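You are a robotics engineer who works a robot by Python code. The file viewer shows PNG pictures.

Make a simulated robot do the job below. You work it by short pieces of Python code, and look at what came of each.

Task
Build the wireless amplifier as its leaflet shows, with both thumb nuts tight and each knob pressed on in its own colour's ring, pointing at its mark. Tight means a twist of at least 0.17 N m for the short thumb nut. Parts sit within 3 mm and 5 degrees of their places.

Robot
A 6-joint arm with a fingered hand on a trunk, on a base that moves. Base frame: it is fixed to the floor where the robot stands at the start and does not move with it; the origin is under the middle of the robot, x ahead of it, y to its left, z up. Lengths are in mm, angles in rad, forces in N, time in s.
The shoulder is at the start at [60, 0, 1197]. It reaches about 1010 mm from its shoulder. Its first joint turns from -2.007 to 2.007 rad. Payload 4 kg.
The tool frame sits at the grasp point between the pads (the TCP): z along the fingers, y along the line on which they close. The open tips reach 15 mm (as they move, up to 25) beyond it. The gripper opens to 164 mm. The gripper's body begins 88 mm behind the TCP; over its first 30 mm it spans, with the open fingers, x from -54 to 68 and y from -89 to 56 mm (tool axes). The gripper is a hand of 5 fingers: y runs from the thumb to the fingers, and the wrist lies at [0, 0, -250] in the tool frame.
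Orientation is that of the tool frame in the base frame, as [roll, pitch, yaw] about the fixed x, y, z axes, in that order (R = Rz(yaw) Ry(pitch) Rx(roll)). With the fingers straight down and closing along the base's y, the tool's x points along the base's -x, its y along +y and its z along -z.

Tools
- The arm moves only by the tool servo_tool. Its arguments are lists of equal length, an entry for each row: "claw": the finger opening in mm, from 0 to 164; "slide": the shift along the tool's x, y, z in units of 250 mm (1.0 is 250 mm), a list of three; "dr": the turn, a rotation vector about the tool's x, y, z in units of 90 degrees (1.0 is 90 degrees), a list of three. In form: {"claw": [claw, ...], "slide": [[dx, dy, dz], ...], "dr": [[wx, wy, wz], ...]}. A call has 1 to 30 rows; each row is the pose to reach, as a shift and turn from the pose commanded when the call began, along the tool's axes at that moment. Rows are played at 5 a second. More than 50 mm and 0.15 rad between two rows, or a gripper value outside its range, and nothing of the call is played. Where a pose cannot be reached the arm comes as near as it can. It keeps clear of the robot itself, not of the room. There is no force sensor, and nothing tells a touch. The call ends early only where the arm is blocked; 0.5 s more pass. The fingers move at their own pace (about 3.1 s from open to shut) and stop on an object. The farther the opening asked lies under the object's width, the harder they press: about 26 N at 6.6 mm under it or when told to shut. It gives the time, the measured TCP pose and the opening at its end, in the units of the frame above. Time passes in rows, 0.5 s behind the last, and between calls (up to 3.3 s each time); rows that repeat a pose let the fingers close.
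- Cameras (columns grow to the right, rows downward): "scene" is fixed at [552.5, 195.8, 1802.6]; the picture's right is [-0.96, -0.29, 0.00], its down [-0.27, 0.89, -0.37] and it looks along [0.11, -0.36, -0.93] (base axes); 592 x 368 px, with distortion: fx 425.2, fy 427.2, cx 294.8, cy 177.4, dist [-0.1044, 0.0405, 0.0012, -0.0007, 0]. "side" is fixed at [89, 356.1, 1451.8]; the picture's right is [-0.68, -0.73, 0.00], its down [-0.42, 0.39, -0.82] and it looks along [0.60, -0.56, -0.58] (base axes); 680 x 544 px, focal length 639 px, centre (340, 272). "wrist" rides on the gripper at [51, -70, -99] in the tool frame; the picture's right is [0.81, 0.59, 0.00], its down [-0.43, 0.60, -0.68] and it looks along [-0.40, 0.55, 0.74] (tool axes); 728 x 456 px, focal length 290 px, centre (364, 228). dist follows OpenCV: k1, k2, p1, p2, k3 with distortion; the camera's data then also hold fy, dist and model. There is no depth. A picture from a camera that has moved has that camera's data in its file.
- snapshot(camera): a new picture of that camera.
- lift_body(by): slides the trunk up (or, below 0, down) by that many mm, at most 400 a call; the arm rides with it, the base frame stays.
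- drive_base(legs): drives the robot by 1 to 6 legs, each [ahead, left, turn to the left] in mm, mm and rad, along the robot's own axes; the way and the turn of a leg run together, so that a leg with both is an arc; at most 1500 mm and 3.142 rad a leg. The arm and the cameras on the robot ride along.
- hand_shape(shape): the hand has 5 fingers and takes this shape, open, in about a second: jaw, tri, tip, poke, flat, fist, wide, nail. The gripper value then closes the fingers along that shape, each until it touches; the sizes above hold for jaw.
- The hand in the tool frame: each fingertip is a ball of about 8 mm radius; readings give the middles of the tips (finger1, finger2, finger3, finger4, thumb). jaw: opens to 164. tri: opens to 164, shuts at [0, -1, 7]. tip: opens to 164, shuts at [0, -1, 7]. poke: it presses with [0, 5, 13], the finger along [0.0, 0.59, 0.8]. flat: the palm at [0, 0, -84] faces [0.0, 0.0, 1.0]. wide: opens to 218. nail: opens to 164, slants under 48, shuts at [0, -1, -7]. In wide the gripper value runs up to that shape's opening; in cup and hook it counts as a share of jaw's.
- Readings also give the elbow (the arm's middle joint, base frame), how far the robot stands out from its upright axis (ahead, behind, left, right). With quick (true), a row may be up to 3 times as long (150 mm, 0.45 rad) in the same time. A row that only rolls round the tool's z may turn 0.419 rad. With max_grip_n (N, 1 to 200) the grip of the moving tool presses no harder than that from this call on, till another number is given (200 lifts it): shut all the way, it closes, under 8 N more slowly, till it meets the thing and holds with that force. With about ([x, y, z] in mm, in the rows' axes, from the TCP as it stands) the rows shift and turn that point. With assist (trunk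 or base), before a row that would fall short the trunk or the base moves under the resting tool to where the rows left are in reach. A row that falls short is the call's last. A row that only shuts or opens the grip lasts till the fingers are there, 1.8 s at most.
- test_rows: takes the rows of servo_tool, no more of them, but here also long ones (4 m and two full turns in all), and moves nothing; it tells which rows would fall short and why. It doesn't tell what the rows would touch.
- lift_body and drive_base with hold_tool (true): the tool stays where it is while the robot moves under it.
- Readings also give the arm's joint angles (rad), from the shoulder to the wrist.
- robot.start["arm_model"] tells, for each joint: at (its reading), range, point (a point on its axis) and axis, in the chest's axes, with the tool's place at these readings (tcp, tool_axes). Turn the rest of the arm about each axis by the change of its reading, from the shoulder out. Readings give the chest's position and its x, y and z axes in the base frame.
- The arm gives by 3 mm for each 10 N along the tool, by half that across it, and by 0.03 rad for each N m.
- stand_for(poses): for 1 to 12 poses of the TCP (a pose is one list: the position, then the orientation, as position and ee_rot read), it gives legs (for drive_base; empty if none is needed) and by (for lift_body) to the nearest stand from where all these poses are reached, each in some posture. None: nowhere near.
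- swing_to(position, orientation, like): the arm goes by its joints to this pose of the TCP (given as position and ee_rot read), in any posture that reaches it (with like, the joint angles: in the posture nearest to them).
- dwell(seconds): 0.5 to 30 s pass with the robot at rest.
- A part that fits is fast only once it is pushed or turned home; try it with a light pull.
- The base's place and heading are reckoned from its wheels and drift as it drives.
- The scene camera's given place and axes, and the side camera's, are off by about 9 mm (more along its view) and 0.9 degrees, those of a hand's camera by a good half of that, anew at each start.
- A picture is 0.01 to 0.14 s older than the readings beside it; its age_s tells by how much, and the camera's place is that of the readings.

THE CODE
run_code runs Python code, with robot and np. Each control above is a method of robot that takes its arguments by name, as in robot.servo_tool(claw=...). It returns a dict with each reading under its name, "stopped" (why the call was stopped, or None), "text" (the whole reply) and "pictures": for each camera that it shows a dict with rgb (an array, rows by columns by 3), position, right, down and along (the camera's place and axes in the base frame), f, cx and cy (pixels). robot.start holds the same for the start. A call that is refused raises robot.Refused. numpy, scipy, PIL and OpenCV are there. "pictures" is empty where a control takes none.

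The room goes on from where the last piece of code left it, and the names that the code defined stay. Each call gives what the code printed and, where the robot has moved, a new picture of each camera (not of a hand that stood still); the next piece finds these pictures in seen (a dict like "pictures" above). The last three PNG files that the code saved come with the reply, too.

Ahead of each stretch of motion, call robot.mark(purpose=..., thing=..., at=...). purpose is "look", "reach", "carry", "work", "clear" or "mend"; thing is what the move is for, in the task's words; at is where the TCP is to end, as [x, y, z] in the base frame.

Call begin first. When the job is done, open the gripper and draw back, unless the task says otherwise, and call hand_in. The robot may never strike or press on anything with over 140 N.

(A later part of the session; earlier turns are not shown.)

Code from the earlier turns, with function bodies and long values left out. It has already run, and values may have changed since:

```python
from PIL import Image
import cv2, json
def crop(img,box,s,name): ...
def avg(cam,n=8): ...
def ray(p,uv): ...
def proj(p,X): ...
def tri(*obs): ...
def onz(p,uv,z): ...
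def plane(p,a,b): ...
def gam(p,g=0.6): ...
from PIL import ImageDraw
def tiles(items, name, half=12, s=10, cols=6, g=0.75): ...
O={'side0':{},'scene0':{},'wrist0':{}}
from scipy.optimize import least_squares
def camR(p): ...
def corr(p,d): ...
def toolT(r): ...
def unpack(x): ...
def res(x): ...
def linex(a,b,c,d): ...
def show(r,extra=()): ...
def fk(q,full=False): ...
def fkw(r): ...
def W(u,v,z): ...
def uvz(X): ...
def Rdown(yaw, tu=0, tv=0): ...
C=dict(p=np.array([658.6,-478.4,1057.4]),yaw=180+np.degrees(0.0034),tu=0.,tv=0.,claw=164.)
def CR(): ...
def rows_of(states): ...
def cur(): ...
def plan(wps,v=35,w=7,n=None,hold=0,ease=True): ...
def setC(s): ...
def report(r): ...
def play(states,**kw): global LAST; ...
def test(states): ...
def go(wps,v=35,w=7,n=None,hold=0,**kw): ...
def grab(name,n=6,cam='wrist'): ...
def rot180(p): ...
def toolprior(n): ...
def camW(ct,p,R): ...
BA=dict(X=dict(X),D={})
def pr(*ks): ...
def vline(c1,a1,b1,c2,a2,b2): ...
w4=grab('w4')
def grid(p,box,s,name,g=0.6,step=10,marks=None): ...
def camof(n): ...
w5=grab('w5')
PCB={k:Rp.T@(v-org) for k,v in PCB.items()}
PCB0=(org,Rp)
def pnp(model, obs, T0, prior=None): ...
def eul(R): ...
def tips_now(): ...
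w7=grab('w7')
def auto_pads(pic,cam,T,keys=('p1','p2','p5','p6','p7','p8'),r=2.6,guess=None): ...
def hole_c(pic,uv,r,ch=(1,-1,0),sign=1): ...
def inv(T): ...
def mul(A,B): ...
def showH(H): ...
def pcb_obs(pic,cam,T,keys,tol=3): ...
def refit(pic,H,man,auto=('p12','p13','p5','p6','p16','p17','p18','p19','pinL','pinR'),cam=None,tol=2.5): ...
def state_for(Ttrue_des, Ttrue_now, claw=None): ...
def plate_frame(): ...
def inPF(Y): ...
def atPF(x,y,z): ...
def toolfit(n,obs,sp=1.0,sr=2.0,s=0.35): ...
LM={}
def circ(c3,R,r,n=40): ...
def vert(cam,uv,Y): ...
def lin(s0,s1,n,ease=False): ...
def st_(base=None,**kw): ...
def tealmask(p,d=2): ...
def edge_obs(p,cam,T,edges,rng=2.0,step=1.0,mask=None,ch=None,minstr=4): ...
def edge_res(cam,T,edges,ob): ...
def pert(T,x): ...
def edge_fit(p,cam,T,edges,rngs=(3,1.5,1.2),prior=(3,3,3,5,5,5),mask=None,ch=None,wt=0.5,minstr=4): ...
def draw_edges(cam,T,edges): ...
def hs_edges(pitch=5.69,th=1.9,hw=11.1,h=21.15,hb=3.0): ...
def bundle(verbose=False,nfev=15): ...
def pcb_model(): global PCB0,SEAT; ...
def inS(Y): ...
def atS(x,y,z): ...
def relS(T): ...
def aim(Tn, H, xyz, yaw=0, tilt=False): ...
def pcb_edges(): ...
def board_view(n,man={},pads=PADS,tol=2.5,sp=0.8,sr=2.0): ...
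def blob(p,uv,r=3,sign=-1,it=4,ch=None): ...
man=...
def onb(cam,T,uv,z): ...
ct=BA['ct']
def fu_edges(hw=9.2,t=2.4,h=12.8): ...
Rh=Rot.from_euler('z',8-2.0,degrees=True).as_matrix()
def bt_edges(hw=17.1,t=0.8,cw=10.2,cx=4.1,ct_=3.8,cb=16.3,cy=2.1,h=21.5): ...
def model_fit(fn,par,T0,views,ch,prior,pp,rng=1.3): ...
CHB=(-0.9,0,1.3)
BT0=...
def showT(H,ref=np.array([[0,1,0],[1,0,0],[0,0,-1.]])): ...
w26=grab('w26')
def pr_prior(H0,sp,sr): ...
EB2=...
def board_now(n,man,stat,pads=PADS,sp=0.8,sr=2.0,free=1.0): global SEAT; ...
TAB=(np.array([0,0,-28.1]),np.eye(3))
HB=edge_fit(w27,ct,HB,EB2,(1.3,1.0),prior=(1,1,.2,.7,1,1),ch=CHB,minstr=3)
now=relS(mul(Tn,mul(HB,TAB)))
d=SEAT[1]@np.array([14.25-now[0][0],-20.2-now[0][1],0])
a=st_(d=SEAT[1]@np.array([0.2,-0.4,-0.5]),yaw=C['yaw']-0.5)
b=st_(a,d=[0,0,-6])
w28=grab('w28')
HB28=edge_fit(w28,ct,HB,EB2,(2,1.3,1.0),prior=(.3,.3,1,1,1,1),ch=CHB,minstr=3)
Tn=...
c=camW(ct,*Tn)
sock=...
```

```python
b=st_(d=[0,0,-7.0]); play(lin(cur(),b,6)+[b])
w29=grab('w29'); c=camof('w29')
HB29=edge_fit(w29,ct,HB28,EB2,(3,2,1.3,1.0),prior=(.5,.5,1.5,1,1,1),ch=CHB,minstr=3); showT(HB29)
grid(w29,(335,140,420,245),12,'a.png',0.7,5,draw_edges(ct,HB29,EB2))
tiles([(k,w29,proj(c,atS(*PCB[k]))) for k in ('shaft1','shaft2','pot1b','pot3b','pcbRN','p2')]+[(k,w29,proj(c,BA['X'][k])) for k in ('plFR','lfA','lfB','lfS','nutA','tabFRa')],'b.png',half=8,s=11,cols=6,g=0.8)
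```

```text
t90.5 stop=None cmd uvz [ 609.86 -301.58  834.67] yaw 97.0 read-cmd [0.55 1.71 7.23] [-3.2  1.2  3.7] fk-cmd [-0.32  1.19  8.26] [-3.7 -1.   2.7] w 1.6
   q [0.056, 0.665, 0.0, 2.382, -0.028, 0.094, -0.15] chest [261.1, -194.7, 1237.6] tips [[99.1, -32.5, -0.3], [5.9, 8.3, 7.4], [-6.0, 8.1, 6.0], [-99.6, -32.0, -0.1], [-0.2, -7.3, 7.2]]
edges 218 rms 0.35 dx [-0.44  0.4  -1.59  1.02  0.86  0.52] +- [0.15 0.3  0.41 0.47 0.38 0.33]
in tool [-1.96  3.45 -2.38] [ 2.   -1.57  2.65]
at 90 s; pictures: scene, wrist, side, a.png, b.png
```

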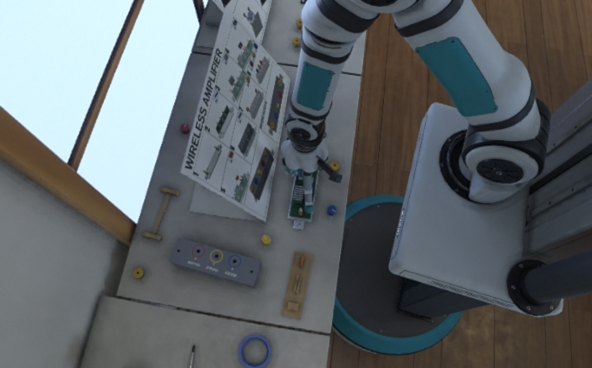

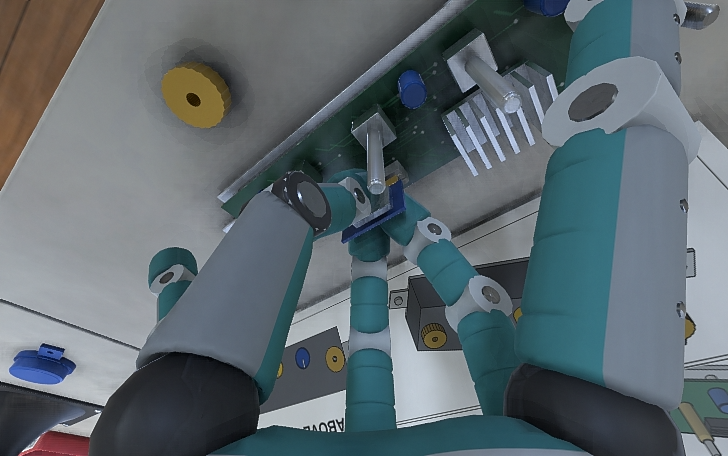

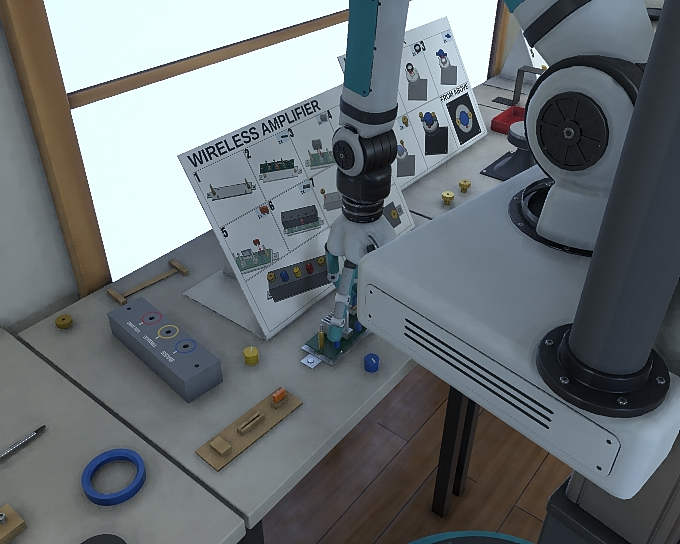

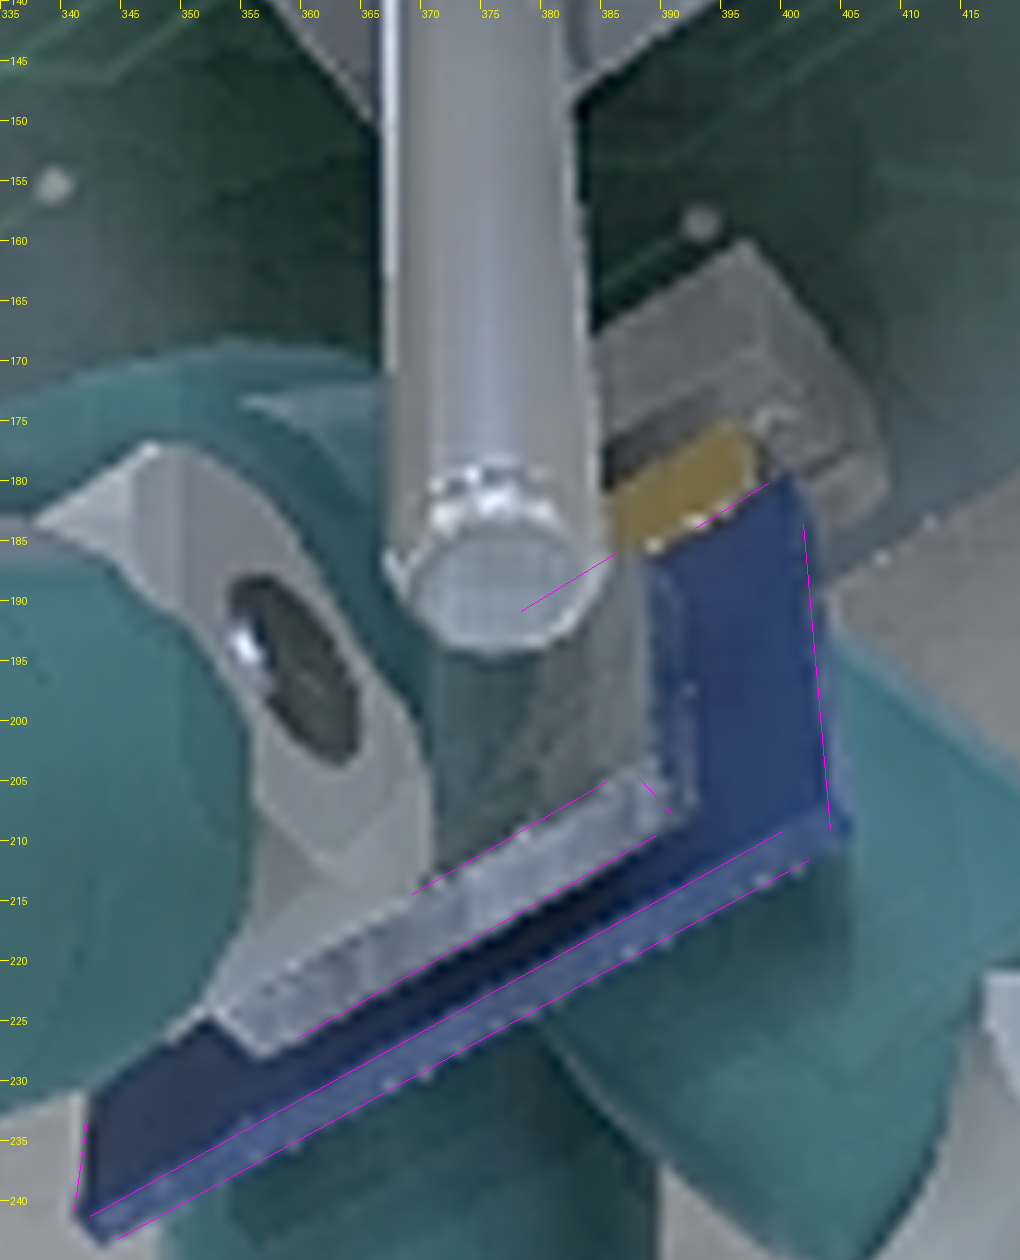

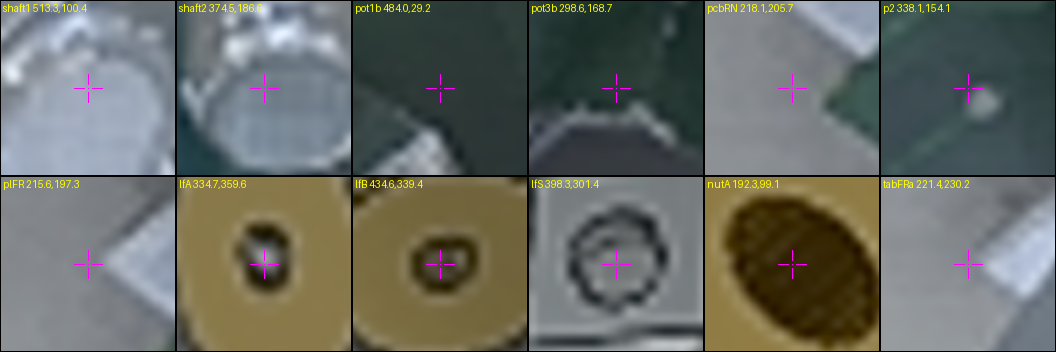

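```python
def rectify(p,cam,T,z,xr,yr,s=20,g=0.6):
    ys=np.arange(yr[1],yr[0],-1/s); xs=np.arange(xr[1],xr[0],-1/s); Xg,Yg=np.meshgrid(xs,ys,indexing='ij')
    Pm=np.stack([Xg,Yg,np.full_like(Xg,z)],-1).reshape(-1,3); uv=proj(cam,T[0]+Pm@T[1].T).reshape(*Xg.shape,2).astype(np.float32)-0.5
    im=Image.fromarray(cv2.remap(gam(p,g),uv[...,0],uv[...,1],cv2.INTER_CUBIC)); d=ImageDraw.Draw(im)
    for x in range(int(np.ceil(xr[0])),int(xr[1])+1,2): d.line([0,(xr[1]-x)*s,8,(xr[1]-x)*s],fill=(255,255,0)); d.text((10,(xr[1]-x)*s-5),str(x),fill=(255,255,0))
    for y in range(int(np.ceil(yr[0]/5))*5,int(yr[1])+1,5): d.line([(yr[1]-y)*s,0,(yr[1]-y)*s,8],fill=(255,255,0)); d.text(((yr[1]-y)*s+2,8),str(y),fill=(255,255,0))
    cp=T[1].T@(cam['position']-T[0]); d.text((60,im.height-14),'cam %s'%cp.round(0),fill=(255,255,0)); return im
def stack(ims,name,horiz=False):
    if horiz: out=Image.new('RGB',(sum(i.width for i in ims),max(i.height for i in ims))); x=0
    else: out=Image.new('RGB',(max(i.width for i in ims),sum(i.height for i in ims))); x=0
    for i in ims: out.paste(i,(x,0) if horiz else (0,x)); x+=i.width if horiz else i.height
    out.save(name)
T7=mul(BA['T']['pcb7'],PCB0)
Tn29=board_now('w29',dict(shaft2=(376,189.2),p2=blob(w29,(339.5,155.4),2.4,1),pcbRN=(220.7,207.2)),dict(nutA=blob(w29,(193.5,99.8),9),lfA=(334.6,359),lfB=(435,339.4),plFR=(217,197.4),tabFRa=(222.7,230.5)),free=0.5,sp=3)
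print('tab',*relS(mul(Tn29,mul(HB29,TAB))))
T26=toolfit('w26',dict(plFR=(222.2,177.4),lfA=(331.4,339.9),lfB=(428,318),lfS=(393.8,282.8),nutA=(204.6,78.4),tabFRa=(225.7,211)))
stack([rectify(w4,BA['cams']['w4'],PCB0,7.6,(6,22),(-44,4),24),rectify(w5,BA['cams']['w5'],PCB0,7.6,(6,22),(-44,4),24),rectify(w7,BA['cams']['w7'],T7,7.6,(6,22),(-44,4),24)],'a.png')
stack([rectify(w26,camW(ct,*T26),SEAT,7.6,(6,22),(-24,4),30),rectify(w29,camW(ct,*Tn29),SEAT,7.6,(6,22),(-24,4),30)],'b.png')
```

```text
{'p1': (-0.9, 1.2), 'p7': (0.5, 0.4), 'p10': (-0.2, 0.0), 'p12': (-0.6, 0.6), 'p14': (0.1, 0.3), 'p16': (0.7, -0.9), 'shaft2': (0.1, -2.6), 'p2': (0.3, 0.5), 'pcbRN': (-0.7, -1.1), 'nutA': (1.5, 0.7), 'lfA': (1.5, 0.3), 'lfB': (-0.9, -1.6), 'plFR': (-0.6, 0.1), 'tabFRa': (-0.9, -1.1)}
true-cmd [-0.74  1.13  6.07] [-4.1  1.1  3. ] board in plate [-0.31 -0.3   0.91] 0.06360241598999206
tab [ 14.14 -20.11   4.52] [ 1.78 -1.45  1.09]
toolfit px [-0.7  0.   0.3 -0.  -0.1 -0.2  0.2  0.2  0.5  0.1 -0.3 -0.2] true-cmd [-0.33  0.58 -1.07] [-3.3  1.4 -2.8]
at 90 s; pictures: a.png, b.png
```

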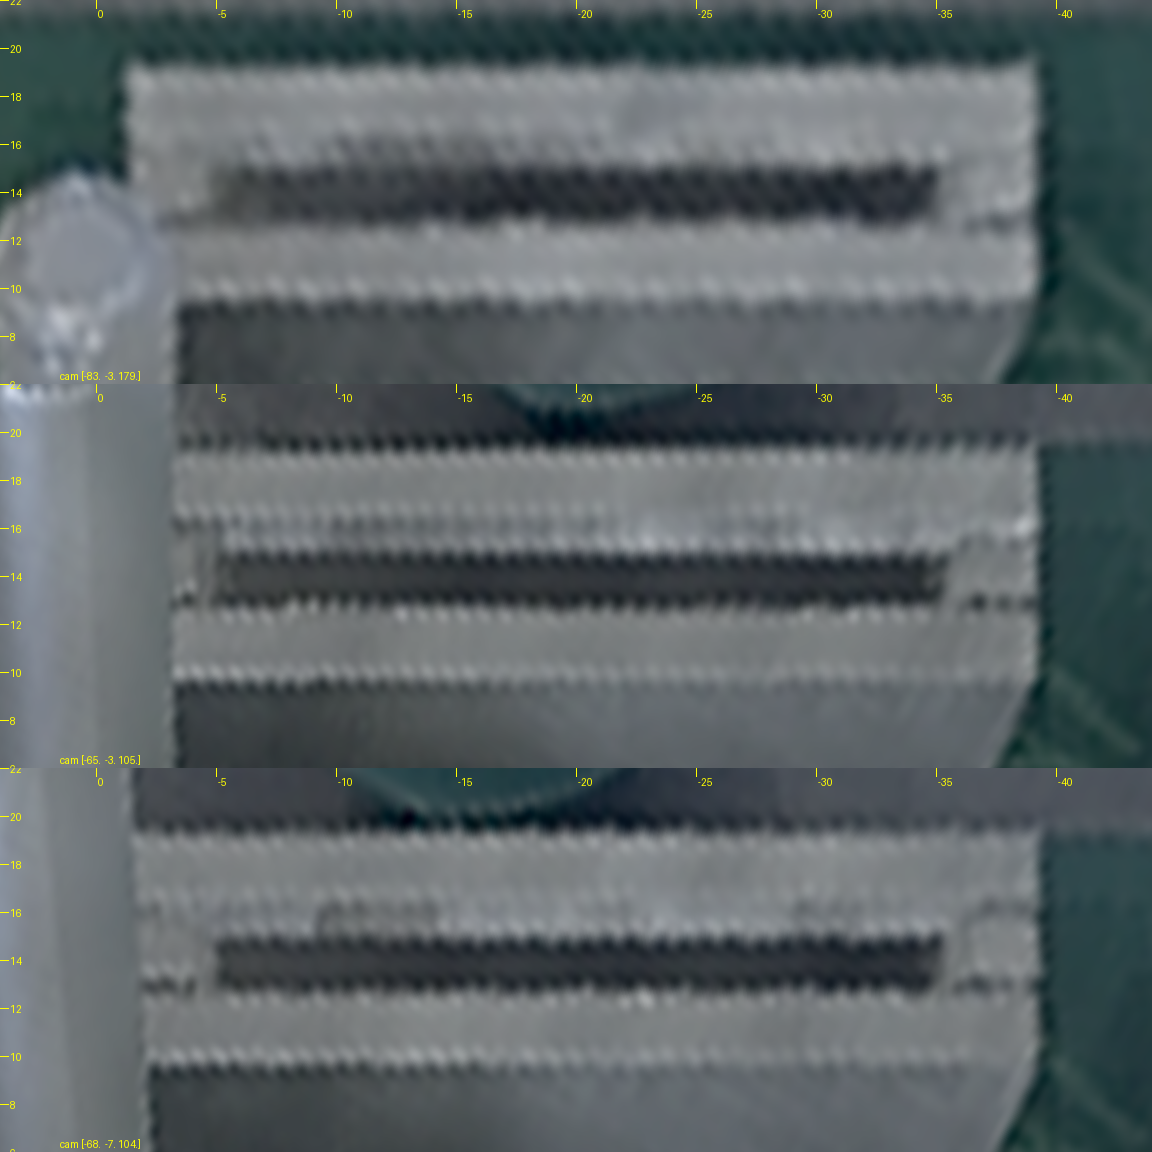

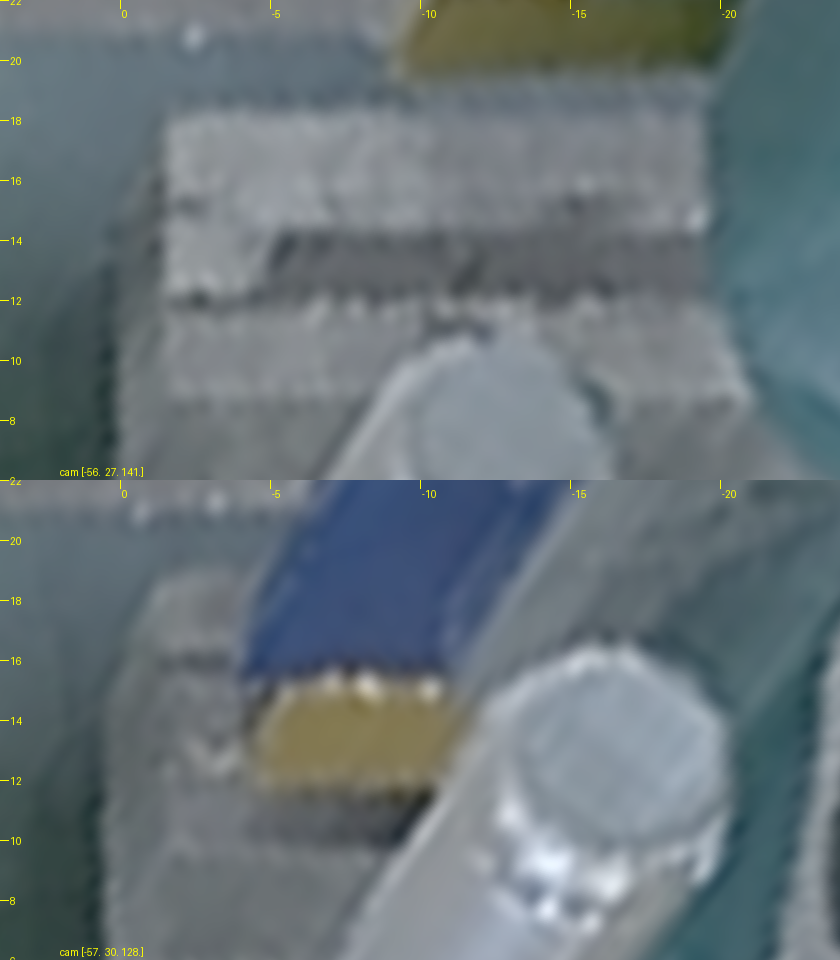

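```python
c29=camW(ct,*Tn29); corner=inS(onz(c29,(396.2,174.6),SEAT[0][2]+7.6)); print('tab corner on socket top',corner)
def bt_pts(hw,h,cx,ctp,cb,cl,tw,L,t=0.8):
    return dict(TLF=(t,hw,0),TRF=(t,-hw,0),TRN=(-t,-hw,0),BLN=(-t,hw,-h),cLN=(-cx,cl,-ctp),cLF=(-t,cl,-ctp),cB=(-cx,cl,-cb),tab=(-t,tw,-L),BRN=(-t,-hw,-h))
ob24=dict(TLF=(403.4,201),TRF=(341,234.6),TRN=(338.9,232.4),BLN=(398,171.6),cLN=(387.2,193.7),cLF=(390.6,198.2),cB=(386,177))
ob26=dict(TLF=(405.8,204.8),TRF=(344,239.9),TRN=(341.9,237.8),BLN=(398.6,175.5),cLN=(389.7,199.3),cLF=(392.8,203.3),cB=(387.7,182.2),tab=(394.2,170.8))
ob29=dict(TLF=(406.1,209.8),TRF=(343.4,243.8),TRN=(341.1,241.3),BLN=(400.3,179.2),cLN=(389.5,203.2),cLF=(392.9,207.5),cB=(388.6,186.3),tab=(396.2,174.6))
ob23=dict(TLF=(397.2,144.3),TRF=(349.2,175.1),TRN=(347.2,172.9),BLN=(392.5,127.1),cLN=(384.6,139.8),cLF=(387.2,144.4),cB=(383.6,130.8),BRN=(349,156))
ob15=dict(TLF=(328.8,154.2),TRF=(276.3,154.2),TRN=(275.7,152),BLN=(331.2,137.9),BRN=(282.8,137.9),cLN=(321.5,144.9),cLF=(321,149.4),cB=(323,135.9))
obs0=dict(TLF=(239.9,418.4),TRN=(260.8,403.8),BLN=(242.3,430.2),BRN=(261.6,415.5),cLN=(245.7,420.3))
c24=camW(ct,*toolfit('w24',dict(hol3=(533.8,131.3),hol2=(502.5,39.5)) )) if False else camof('w24')
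def f(z):
    M_={k:np.array(v,float) for k,v in bt_pts(*z[:8]).items()}; A=pert((BT0[0],Rh),z[8:14]); H1=pert(HB,z[14:20]); H2=pert(HB29,z[20:26]); r=[]
    for cam,T,o,s in ((BA['cams']['w15'],A,ob15,.4),(BA['cams']['w23'],A,ob23,.4),(BA['cams']['side0'],A,obs0,.4),(c24,(A[0]+z[26:29],A[1]),ob24,.4),(ct,H1,ob26,.35),(ct,H2,ob29,.35)):
        r.append((proj(cam,[T[0]+T[1]@M_[k] for k in o])-np.array(list(o.values()))).ravel()/s)
    W2=mul(Tn29,H2); e=relS(W2)
    r+=[z[11:13]/[0.5,1.0],z[26:29]/0.4,[(inS(W2[0]+W2[1]@M_['tab'])[2]-7.6)/0.15,e[1][0]/0.5,(H1[0][2]+0.3)/0.4]]
    return np.concatenate(r)
so=least_squares(f,np.r_[17.1,20.5,4,3.7,16.5,11.9,14.7,26,np.zeros(21)],loss='soft_l1'); z=so.x; sg=np.sqrt(np.diag(np.linalg.inv(so.jac.T@so.jac)))
print('hw,h,cx,ctp,cb,cl,tw,L',z[:8],sg[:8],'rms',np.sqrt(np.mean(so.fun**2)))
BTm={k:np.array(v,float) for k,v in bt_pts(*z[:8]).items()}; TAB=(np.array([0,0,-z[7]]),np.eye(3))
print('in holder',uvz(pert((BT0[0],Rh),z[8:14])[0]),eul(pert((BT0[0],Rh),z[8:14])[1]))
HB=pert(HB,z[14:20]); HB29=pert(HB29,z[20:26]); showT(HB); showT(HB29); print(sg[20:26]); print('tab',*relS(mul(Tn29,mul(HB29,TAB))))
```

```text
tab corner on socket top [11.79 -4.27  7.6 ]
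hw,h,cx,ctp,cb,cl,tw,L [16.96 20.79  3.63  3.71 16.53 11.92 15.13 26.61] [0.09 0.32 0.15 0.22 0.4  0.13 0.21 0.41] rms 0.6542514662888587
in holder [574.31 -27.01 830.5 ] [ 0.12 -0.24 -1.83]
in tool [-0.71  2.85 -0.43] [-0.55  1.33  0.89]
in tool [-0.64  2.26 -3.83] [ 0.75 -0.72  1.35]
[0.21 0.33 0.44 0.43 0.76 0.46]
tab [ 12.59 -19.4    7.44] [ 0.53 -0.61 -0.22]
at 90 s; pictures: none, as the robot has not moved
```

```python
Image.fromarray(gam(w29,0.7)).resize((1456,912),Image.BICUBIC).save('a.png')
c29=camW(BA['ct'],*Tn29)
print(relS(mul(Tn29,HB29)), HB29[0], TAB)
ims=[rectify(w29,c29,SEAT,7.6,(0,26),(-48,8),s=16)]
ims[0].save('b.png')
```

```text
(array([ 12.3 , -19.65,  34.04]), array([ 0.53, -0.61, -0.22])) [-0.64  2.26 -3.83] (array([  0.  ,   0.  , -26.61]), array([[1., 0., 0.],
       [0., 1., 0.],
       [0., 0., 1.]]))
at 90 s; pictures: a.png, b.png
```

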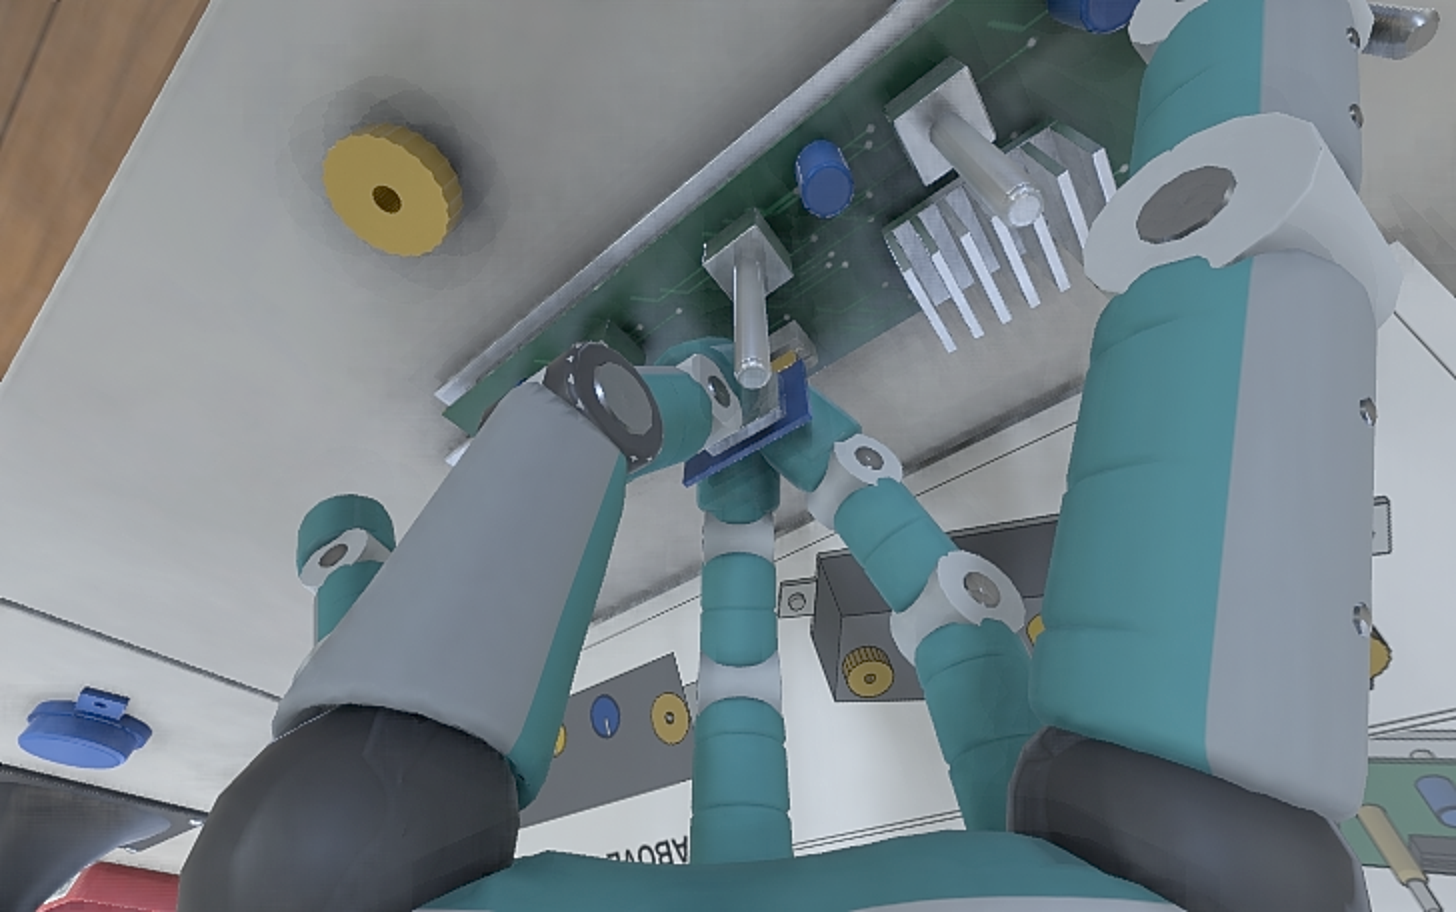

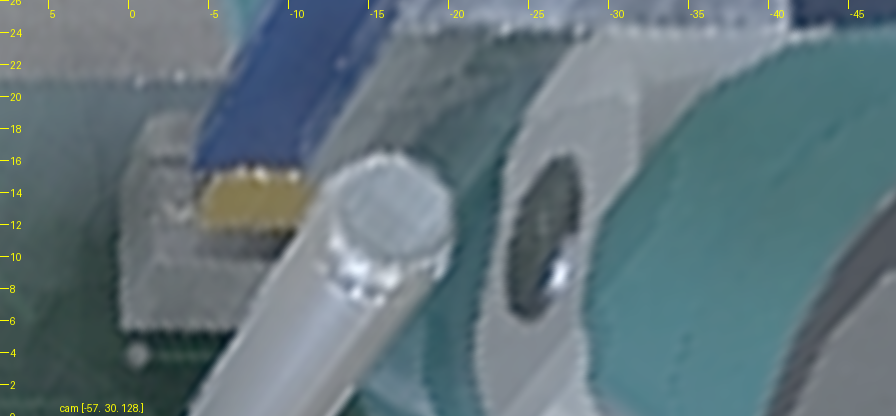

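```python
dB=SEAT[1]@np.array([1.9,-0.4,0])
robot.mark(purpose='mend',thing='radio module',at=(C['p']+dB+[0,0,8]).tolist())
s0=cur()
rows=[st_(d=[0,0,3]),st_(d=[0,0,6]),st_(d=[0,0,7.8]),st_(d=dB*0.5+[0,0,8]),st_(d=dB+[0,0,8])]
play(rows)
w30=grab('w30')
grid(w30,(350,130,450,230),9,'a.png',g=0.7)
Image.fromarray(gam(w30,0.7)).resize((1456,912),Image.BICUBIC).save('b.png')
print(O['w29'] if 'w29' in O else None, man, ob29)
```

```text
t91.7 stop=None cmd uvz [ 611.76 -301.96  842.67] yaw 97.0 read-cmd [-1.82  0.24 -0.27] [-3.5  4.2  3.7] fk-cmd [-1.86  0.84  0.23] [-3.6  5.9  4.6] w 1.6
   q [0.056, 0.66, 0.0, 2.381, -0.028, 0.106, -0.152] chest [262.3, -195.3, 1236.2] tips [[99.1, -32.5, -0.3], [5.9, 8.3, 7.4], [-5.5, 8.6, 6.6], [-99.6, -32.0, -0.1], [-0.2, -7.3, 7.2]]
{} {'shaft1': (371, 205.2), 'shaft3': (105.5, 206.8), 'pot1b': (386.9, 138), 'pot3a': (142.7, 139), 'pot3b': (176.2, 139), 'pot3c': (188.4, 169), 'pcbRN': (43.3, 112.4), 'pcbLN': (492.7, 111), 'p12': (346.41, 133.39), 'p13': (343.06, 138.48)} {'TLF': (406.1, 209.8), 'TRF': (343.4, 243.8), 'TRN': (341.1, 241.3), 'BLN': (400.3, 179.2), 'cLN': (389.5, 203.2), 'cLF': (392.9, 207.5), 'cB': (388.6, 186.3), 'tab': (396.2, 174.6)}
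at 92 s; pictures: scene, wrist, side, a.png, b.png
```

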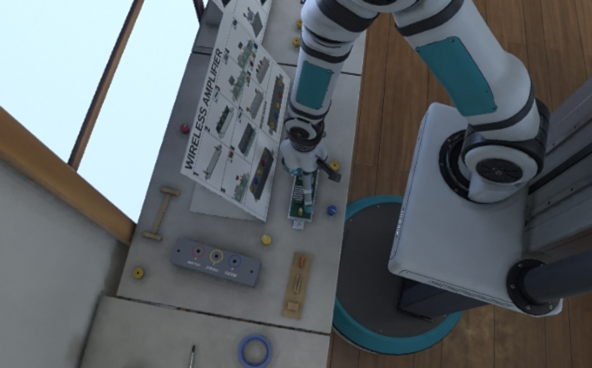

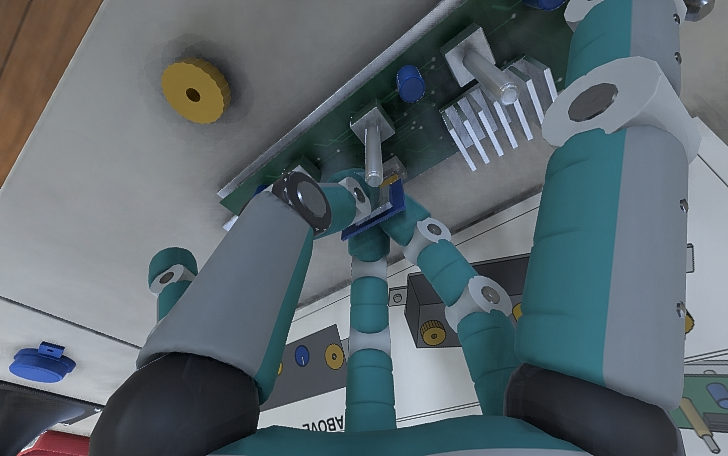

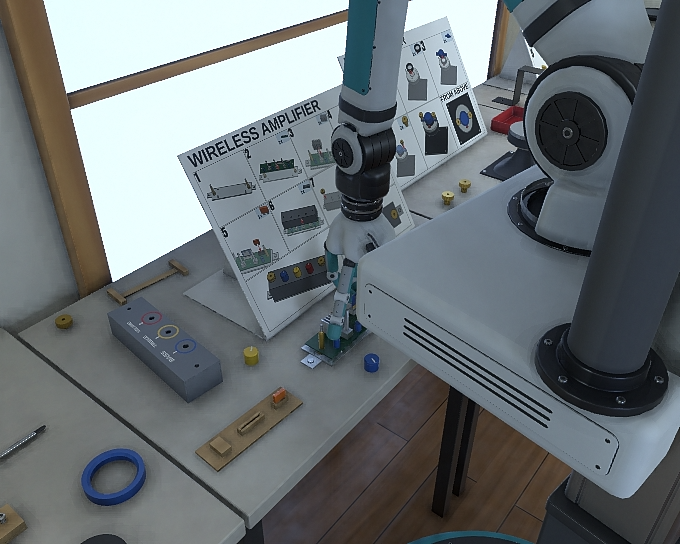

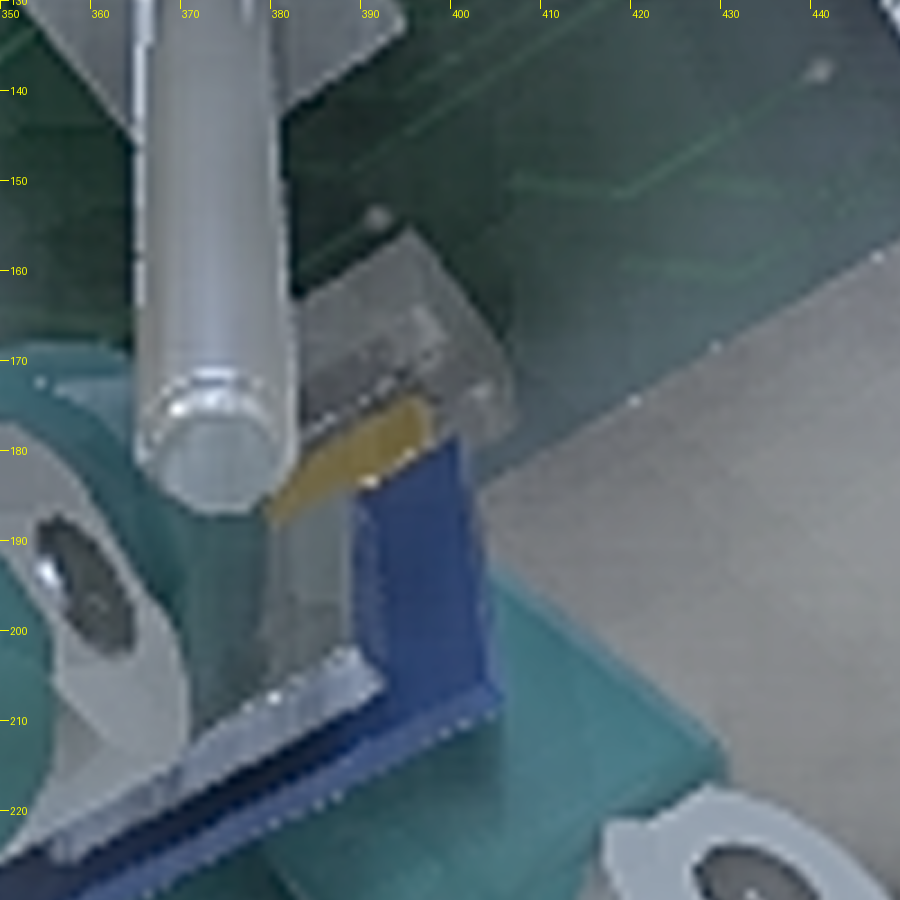

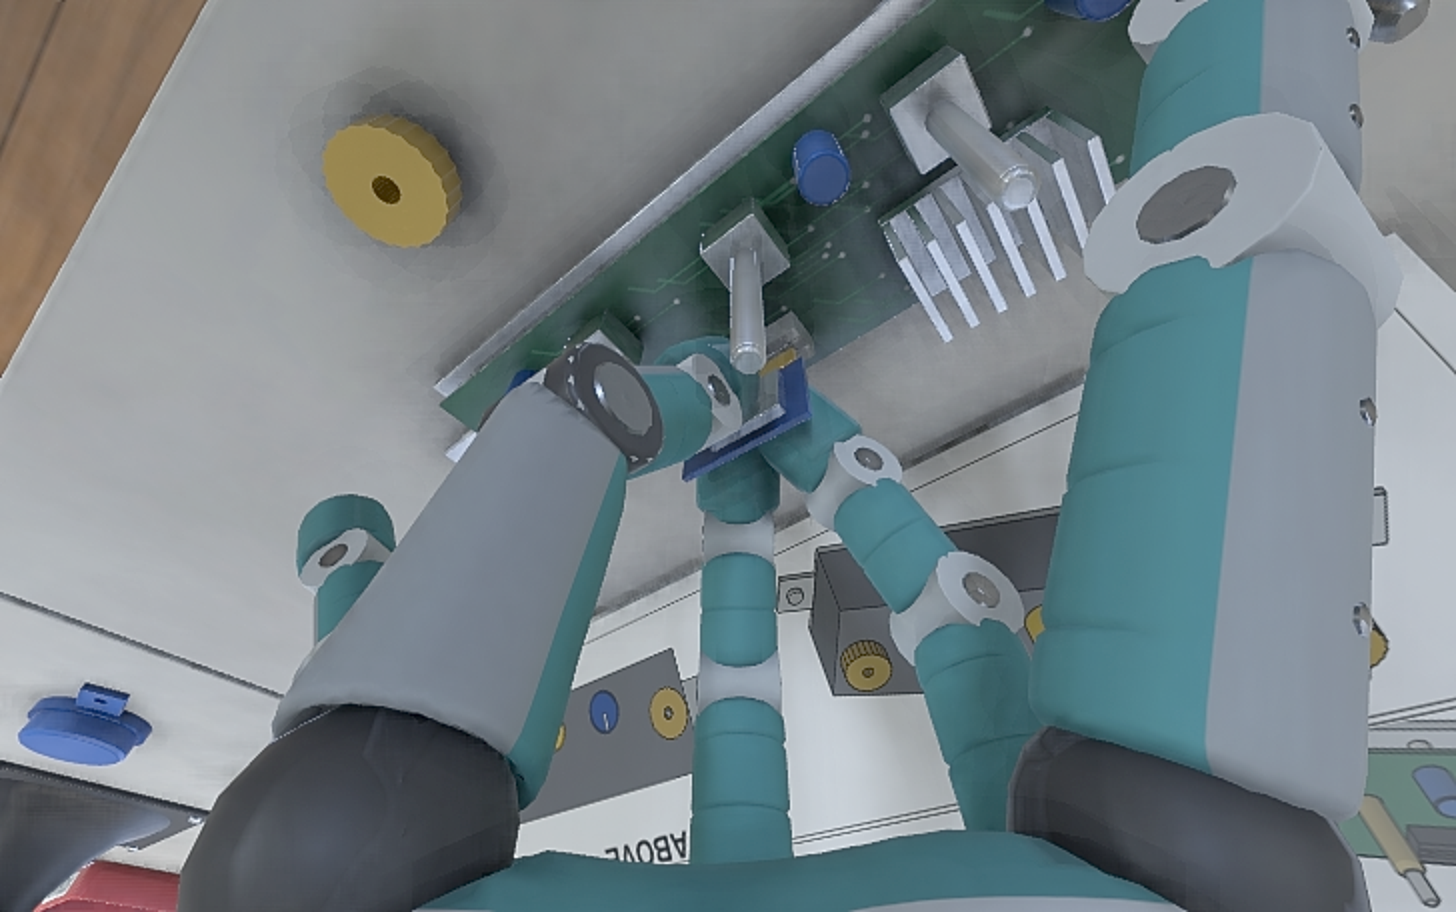

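```python
print(list(PCB.keys())); print(list(BA['X'].keys())); print(list(LM.keys()))
c30=camof('w30')
print({k:proj(c30,atS(*PCB[k])).round(1) for k in ['shaft1','shaft2','pot1b'] if k in PCB})
grid(w30,(440,10,540,110),8,'a.png',g=0.7)
print(blob(w30,(193,95),6,-1))
grid(w30,(330,190,420,250),10,'b.png',g=0.7)
```

```text
['cap1', 'cap3', 'chipLF', 'p1', 'p2', 'p5', 'p6', 'p7', 'p8', 'pcbLF', 'pcbLN', 'pcbRF', 'pcbRN', 'pcb_h1', 'pcb_h2', 'pinR', 'pot1b', 'pot3a', 'pot3b', 'pot3c', 'shaft1', 'shaft2', 'shaft3', 'wsRF', 'wsRN', 'p9', 'p10', 'p11', 'p12', 'p13', 'p14', 'p15', 'pinL', 'p16', 'p17', 'p18', 'p19', 'cap2']
['bt_L', 'bt_R', 'can_L', 'can_R', 'cap1', 'cap3', 'chipLF', 'covBa', 'covBb', 'covRa', 'covRb', 'cov_b', 'cov_h1', 'cov_h2', 'cov_r', 'cov_y', 'footL', 'fu_LF', 'fu_LN', 'fu_RF', 'fu_RN', 'hol1', 'hol2', 'hol3', 'hs_LF', 'hs_LN', 'hs_RF', 'hs_RN', 'hs_bLN', 'hs_bRN', 'leafBL', 'leafBR', 'leafTL', 'lfA', 'lfB', 'lfD', 'lfS', 'lfT', 'nutA', 'nutB', 'p1', 'p10', 'p11', 'p12', 'p13', 'p14', 'p16', 'p17', 'p18', 'p19', 'p2', 'p5', 'p6', 'p7', 'p8', 'pcbLF', 'pcbLN', 'pcbRF', 'pcbRN', 'pcb_h1', 'pcb_h2', 'pinL', 'pinR', 'plFL', 'plFR', 'plNL', 'plNR', 'postF', 'postN', 'pot1b', 'pot3a', 'pot3b', 'pot3c', 'shaft1', 'shaft2', 'shaft3', 'studFL', 'studFR', 'studNL', 'studNR', 'tabBL', 'tabFLa', 'tabFR', 'tabFRa', 'tabNLa', 'tabNRa', 'wsRF', 'wsRN']
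[]
{'shaft1': array([512. ,  93.9]), 'shaft2': array([375.7, 180.2]), 'pot1b': array([483.4,  25.6])}
(193.14, 95.06)
at 92 s; pictures: a.png, b.png
```

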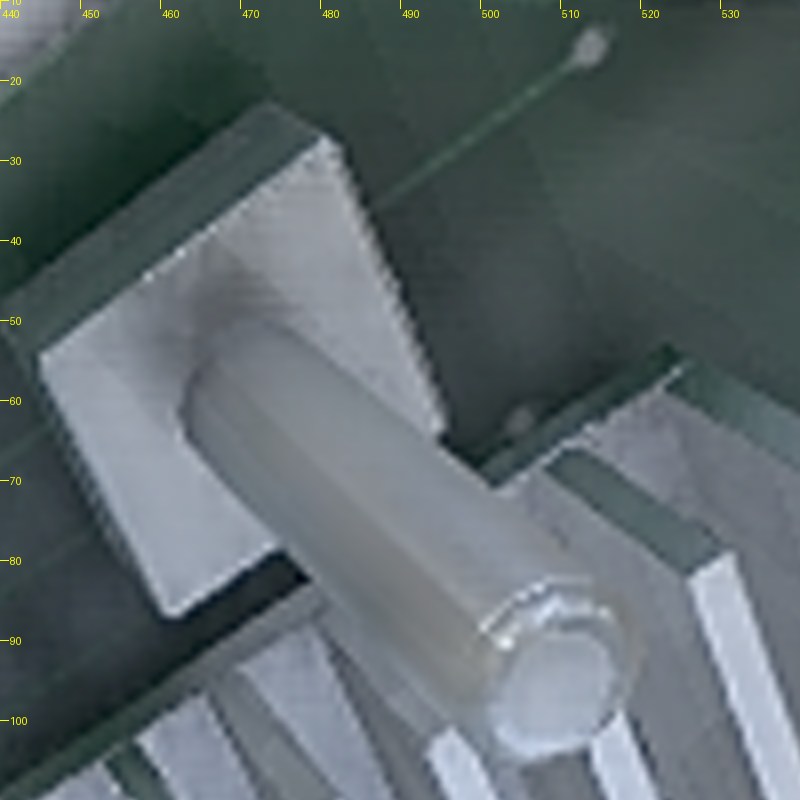

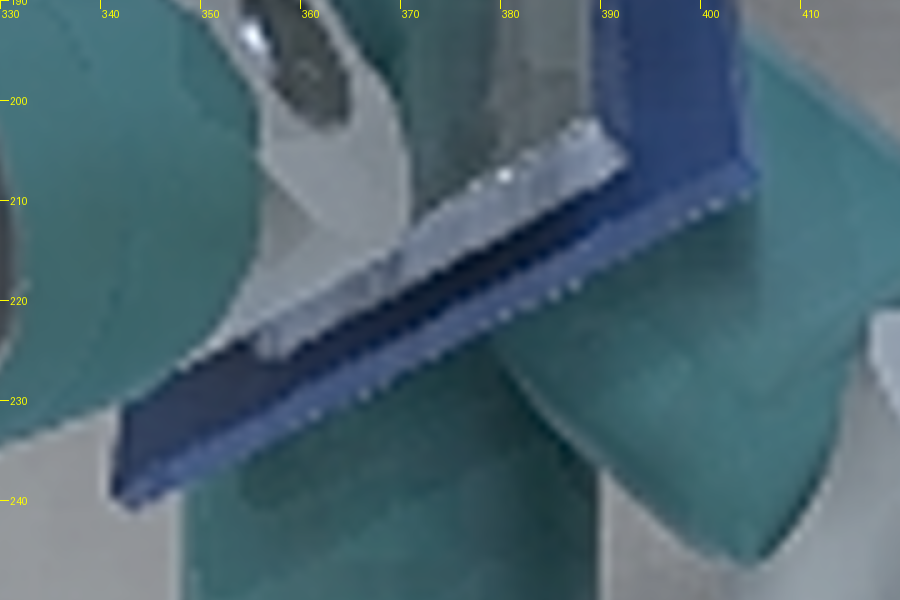

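```python
Tn30=board_now('w30',{'shaft1':(509.0,96.3),'shaft2':(373.9,181.5),'pot1b':(481.2,26.8)},{'nutA':(193.14,95.06)})
print(so.x if hasattr(so,'x') else None)
parBT=so.x[-8:] if len(so.x)>=8 else None
print(parBT)
P_=bt_pts(*parBT)
ob30={'TLF':(405.8,208.4),'TRF':(343.3,241.2),'TRN':(341.0,238.7),'BLN':(400.3,178.0),'cLN':(389.2,201.4),'cLF':(392.7,206.0),'tab':(396.2,173.7)}
cT=camW(BA['ct'],np.zeros(3),np.eye(3))
def fitH(H0,ob,P_,pri):
    f=lambda x:np.r_[((np.atleast_2d(proj(cT,[pert(H0,x)[0]+pert(H0,x)[1]@np.array(P_[k]) for k in ob]))-np.array(list(ob.values())))/0.3).ravel(),x/np.array(pri)]
    s=least_squares(f,np.zeros(6)); print(s.x,s.fun.round(1)); return pert(H0,s.x)
H29c=fitH(HB29,ob29,P_,[.3,.3,.3,1,1,1])
HB30=fitH(HB29,ob30,P_,[.5,.5,1.5,1,1,1]); showT(HB29); showT(HB30)
print(relS(mul(mul(Tn30,HB30),TAB)))
c30=camW(BA['ct'],*Tn30)
stack([rectify(w30,c30,SEAT,7.6,(4,22),(-22,4),s=24),rectify(w29,c29,SEAT,7.6,(4,22),(-22,4),s=24)],'a.png')
```

```text
{'p1': (-0.2, -0.1), 'p6': (0.5, -0.1), 'p10': (0.2, -0.5), 'p12': (-0.8, 0.8), 'p13': (-1.0, 1.7), 'p14': (-0.0, 0.1), 'p16': (-0.4, -0.2), 'p18': (0.4, -0.1), 'shaft1': (1.0, -1.0), 'shaft2': (-0.4, -0.8), 'pot1b': (1.3, 0.4), 'nutA': (0.1, -0.2)}
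true-cmd [-1.19  1.42  0.07] [-5.2  1.4  3.8] board in plate [-0.44 -0.16  0.91] -0.10647529997814786
[16.96 20.79  3.63  3.71 16.53 11.92 15.13 26.61 -0.25  0.14  0.11  0.12 -0.24  0.17  0.08  0.06  0.14 -0.49  2.78 -0.85  1.32 -1.18 -1.44 -1.27
  0.82 -1.32  0.06 -0.2  -0.11]
[-1.18 -1.44 -1.27  0.82 -1.32  0.06 -0.2  -0.11]
[  8.12  -3.67   4.66  92.01 -18.86 -24.64] [ -78.6  -14.3  130.1 -115.1  136.2 -115.8  -71.9   79.7  -16.7   16.4  -30.    -9.7  -30.1   74.2  -48.2   99.3   27.1  -12.2   15.5   92.   -18.9
  -24.6]
[  6.33  -1.77   7.21  84.29 -19.24 -14.66] [ -82.    -4.6  127.7 -104.   132.6 -105.3  -76.9   89.7  -19.2   25.3  -34.4   -2.5  -53.   105.7   12.7   -3.5    4.8   84.3  -19.2  -14.7]
in tool [-0.64  2.26 -3.83] [ 0.75 -0.72  1.35]
in tool [5.69 0.49 3.38] [ 87.11  -4.12 -20.44]
(array([22.25, 11.12, 27.33]), array([ 86.8 ,  -4.1 , -21.77]))
at 92 s; pictures: a.png
```

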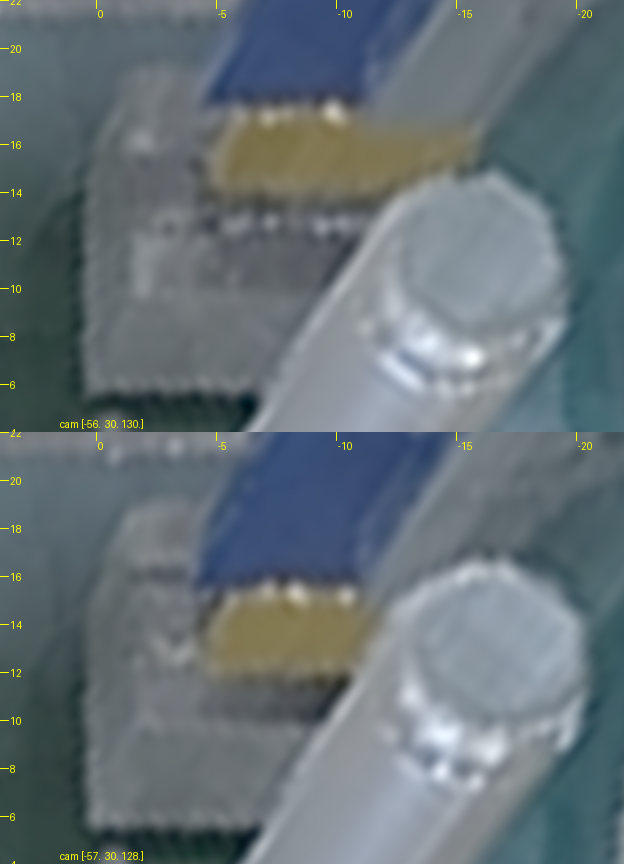

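```python
parBT=so.x[:8]; P_=bt_pts(*parBT)
H29c=fitH(HB29,ob29,P_,[.3,.3,.3,1,1,1])
HB30=fitH(HB29,ob30,P_,[.5,.5,1.5,1,1,1]); showT(HB29); showT(HB30)
print(relS(mul(mul(Tn30,HB30),TAB)), relS(mul(mul(Tn29,HB29),TAB)))
print(relS(Tn30)[0]-relS(Tn29)[0])
```

```text
[-0.06  0.06  0.11  0.16 -0.01  0.03] [-0.3  0.1 -0.3 -0.6 -0.1  1.2  0.4  0.6 -0.1  0.1  1.  -0.1 -1.  -1.3  0.5  0.1 -0.2  0.2  0.4  0.2 -0.   0. ]
[-0.31  0.28  1.86  0.46 -0.03 -0.62] [-0.8 -0.6 -0.6 -0.4 -0.2  1.3  0.1  0.6  0.4  0.5  0.8 -0.7  0.4 -0.8 -0.6  0.6  1.2  0.5 -0.  -0.6]
in tool [-0.64  2.26 -3.83] [ 0.75 -0.72  1.35]
in tool [-0.95  2.55 -1.97] [ 1.22 -0.74  0.73]
(array([ 14.5 , -19.74,   7.59]), array([ 0.94, -0.61, -0.63])) (array([ 12.77, -19.51,   7.44]), array([ 0.53, -0.61, -0.05]))
[ 1.45 -0.1   2.  ]
at 92 s; pictures: none, as the robot has not moved
```

```python
dB=SEAT[1]@np.array([0.05,-0.35,0])
robot.mark(purpose='work',thing='radio module',at=(C['p']+dB+[0,0,-6]).tolist())
play([st_(d=dB+[0,0,-1]),st_(d=dB+[0,0,-2.6]),st_(d=dB+[0,0,-4.3]),st_(d=dB+[0,0,-6])])
w31=grab('w31')
grid(w31,(330,140,440,250),8,'a.png',g=0.7)
```

```text
t92.7 stop=None cmd uvz [ 611.81 -302.31  836.67] yaw 97.0 read-cmd [-0.71  1.63  4.03] [-3.4  3.2  3.7] fk-cmd [0.21 0.79 3.64] [-3.9 -0.4  2.6] w 1.7
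   q [0.056, 0.67, 0.0, 2.375, -0.03, 0.096, -0.148] chest [261.9, -195.3, 1236.3] tips [[99.1, -32.5, -0.3], [5.9, 8.3, 7.4], [-7.4, 7.8, 6.4], [-99.6, -32.0, -0.1], [-0.2, -7.3, 7.2]]
at 93 s; pictures: scene, wrist, side, a.png
```

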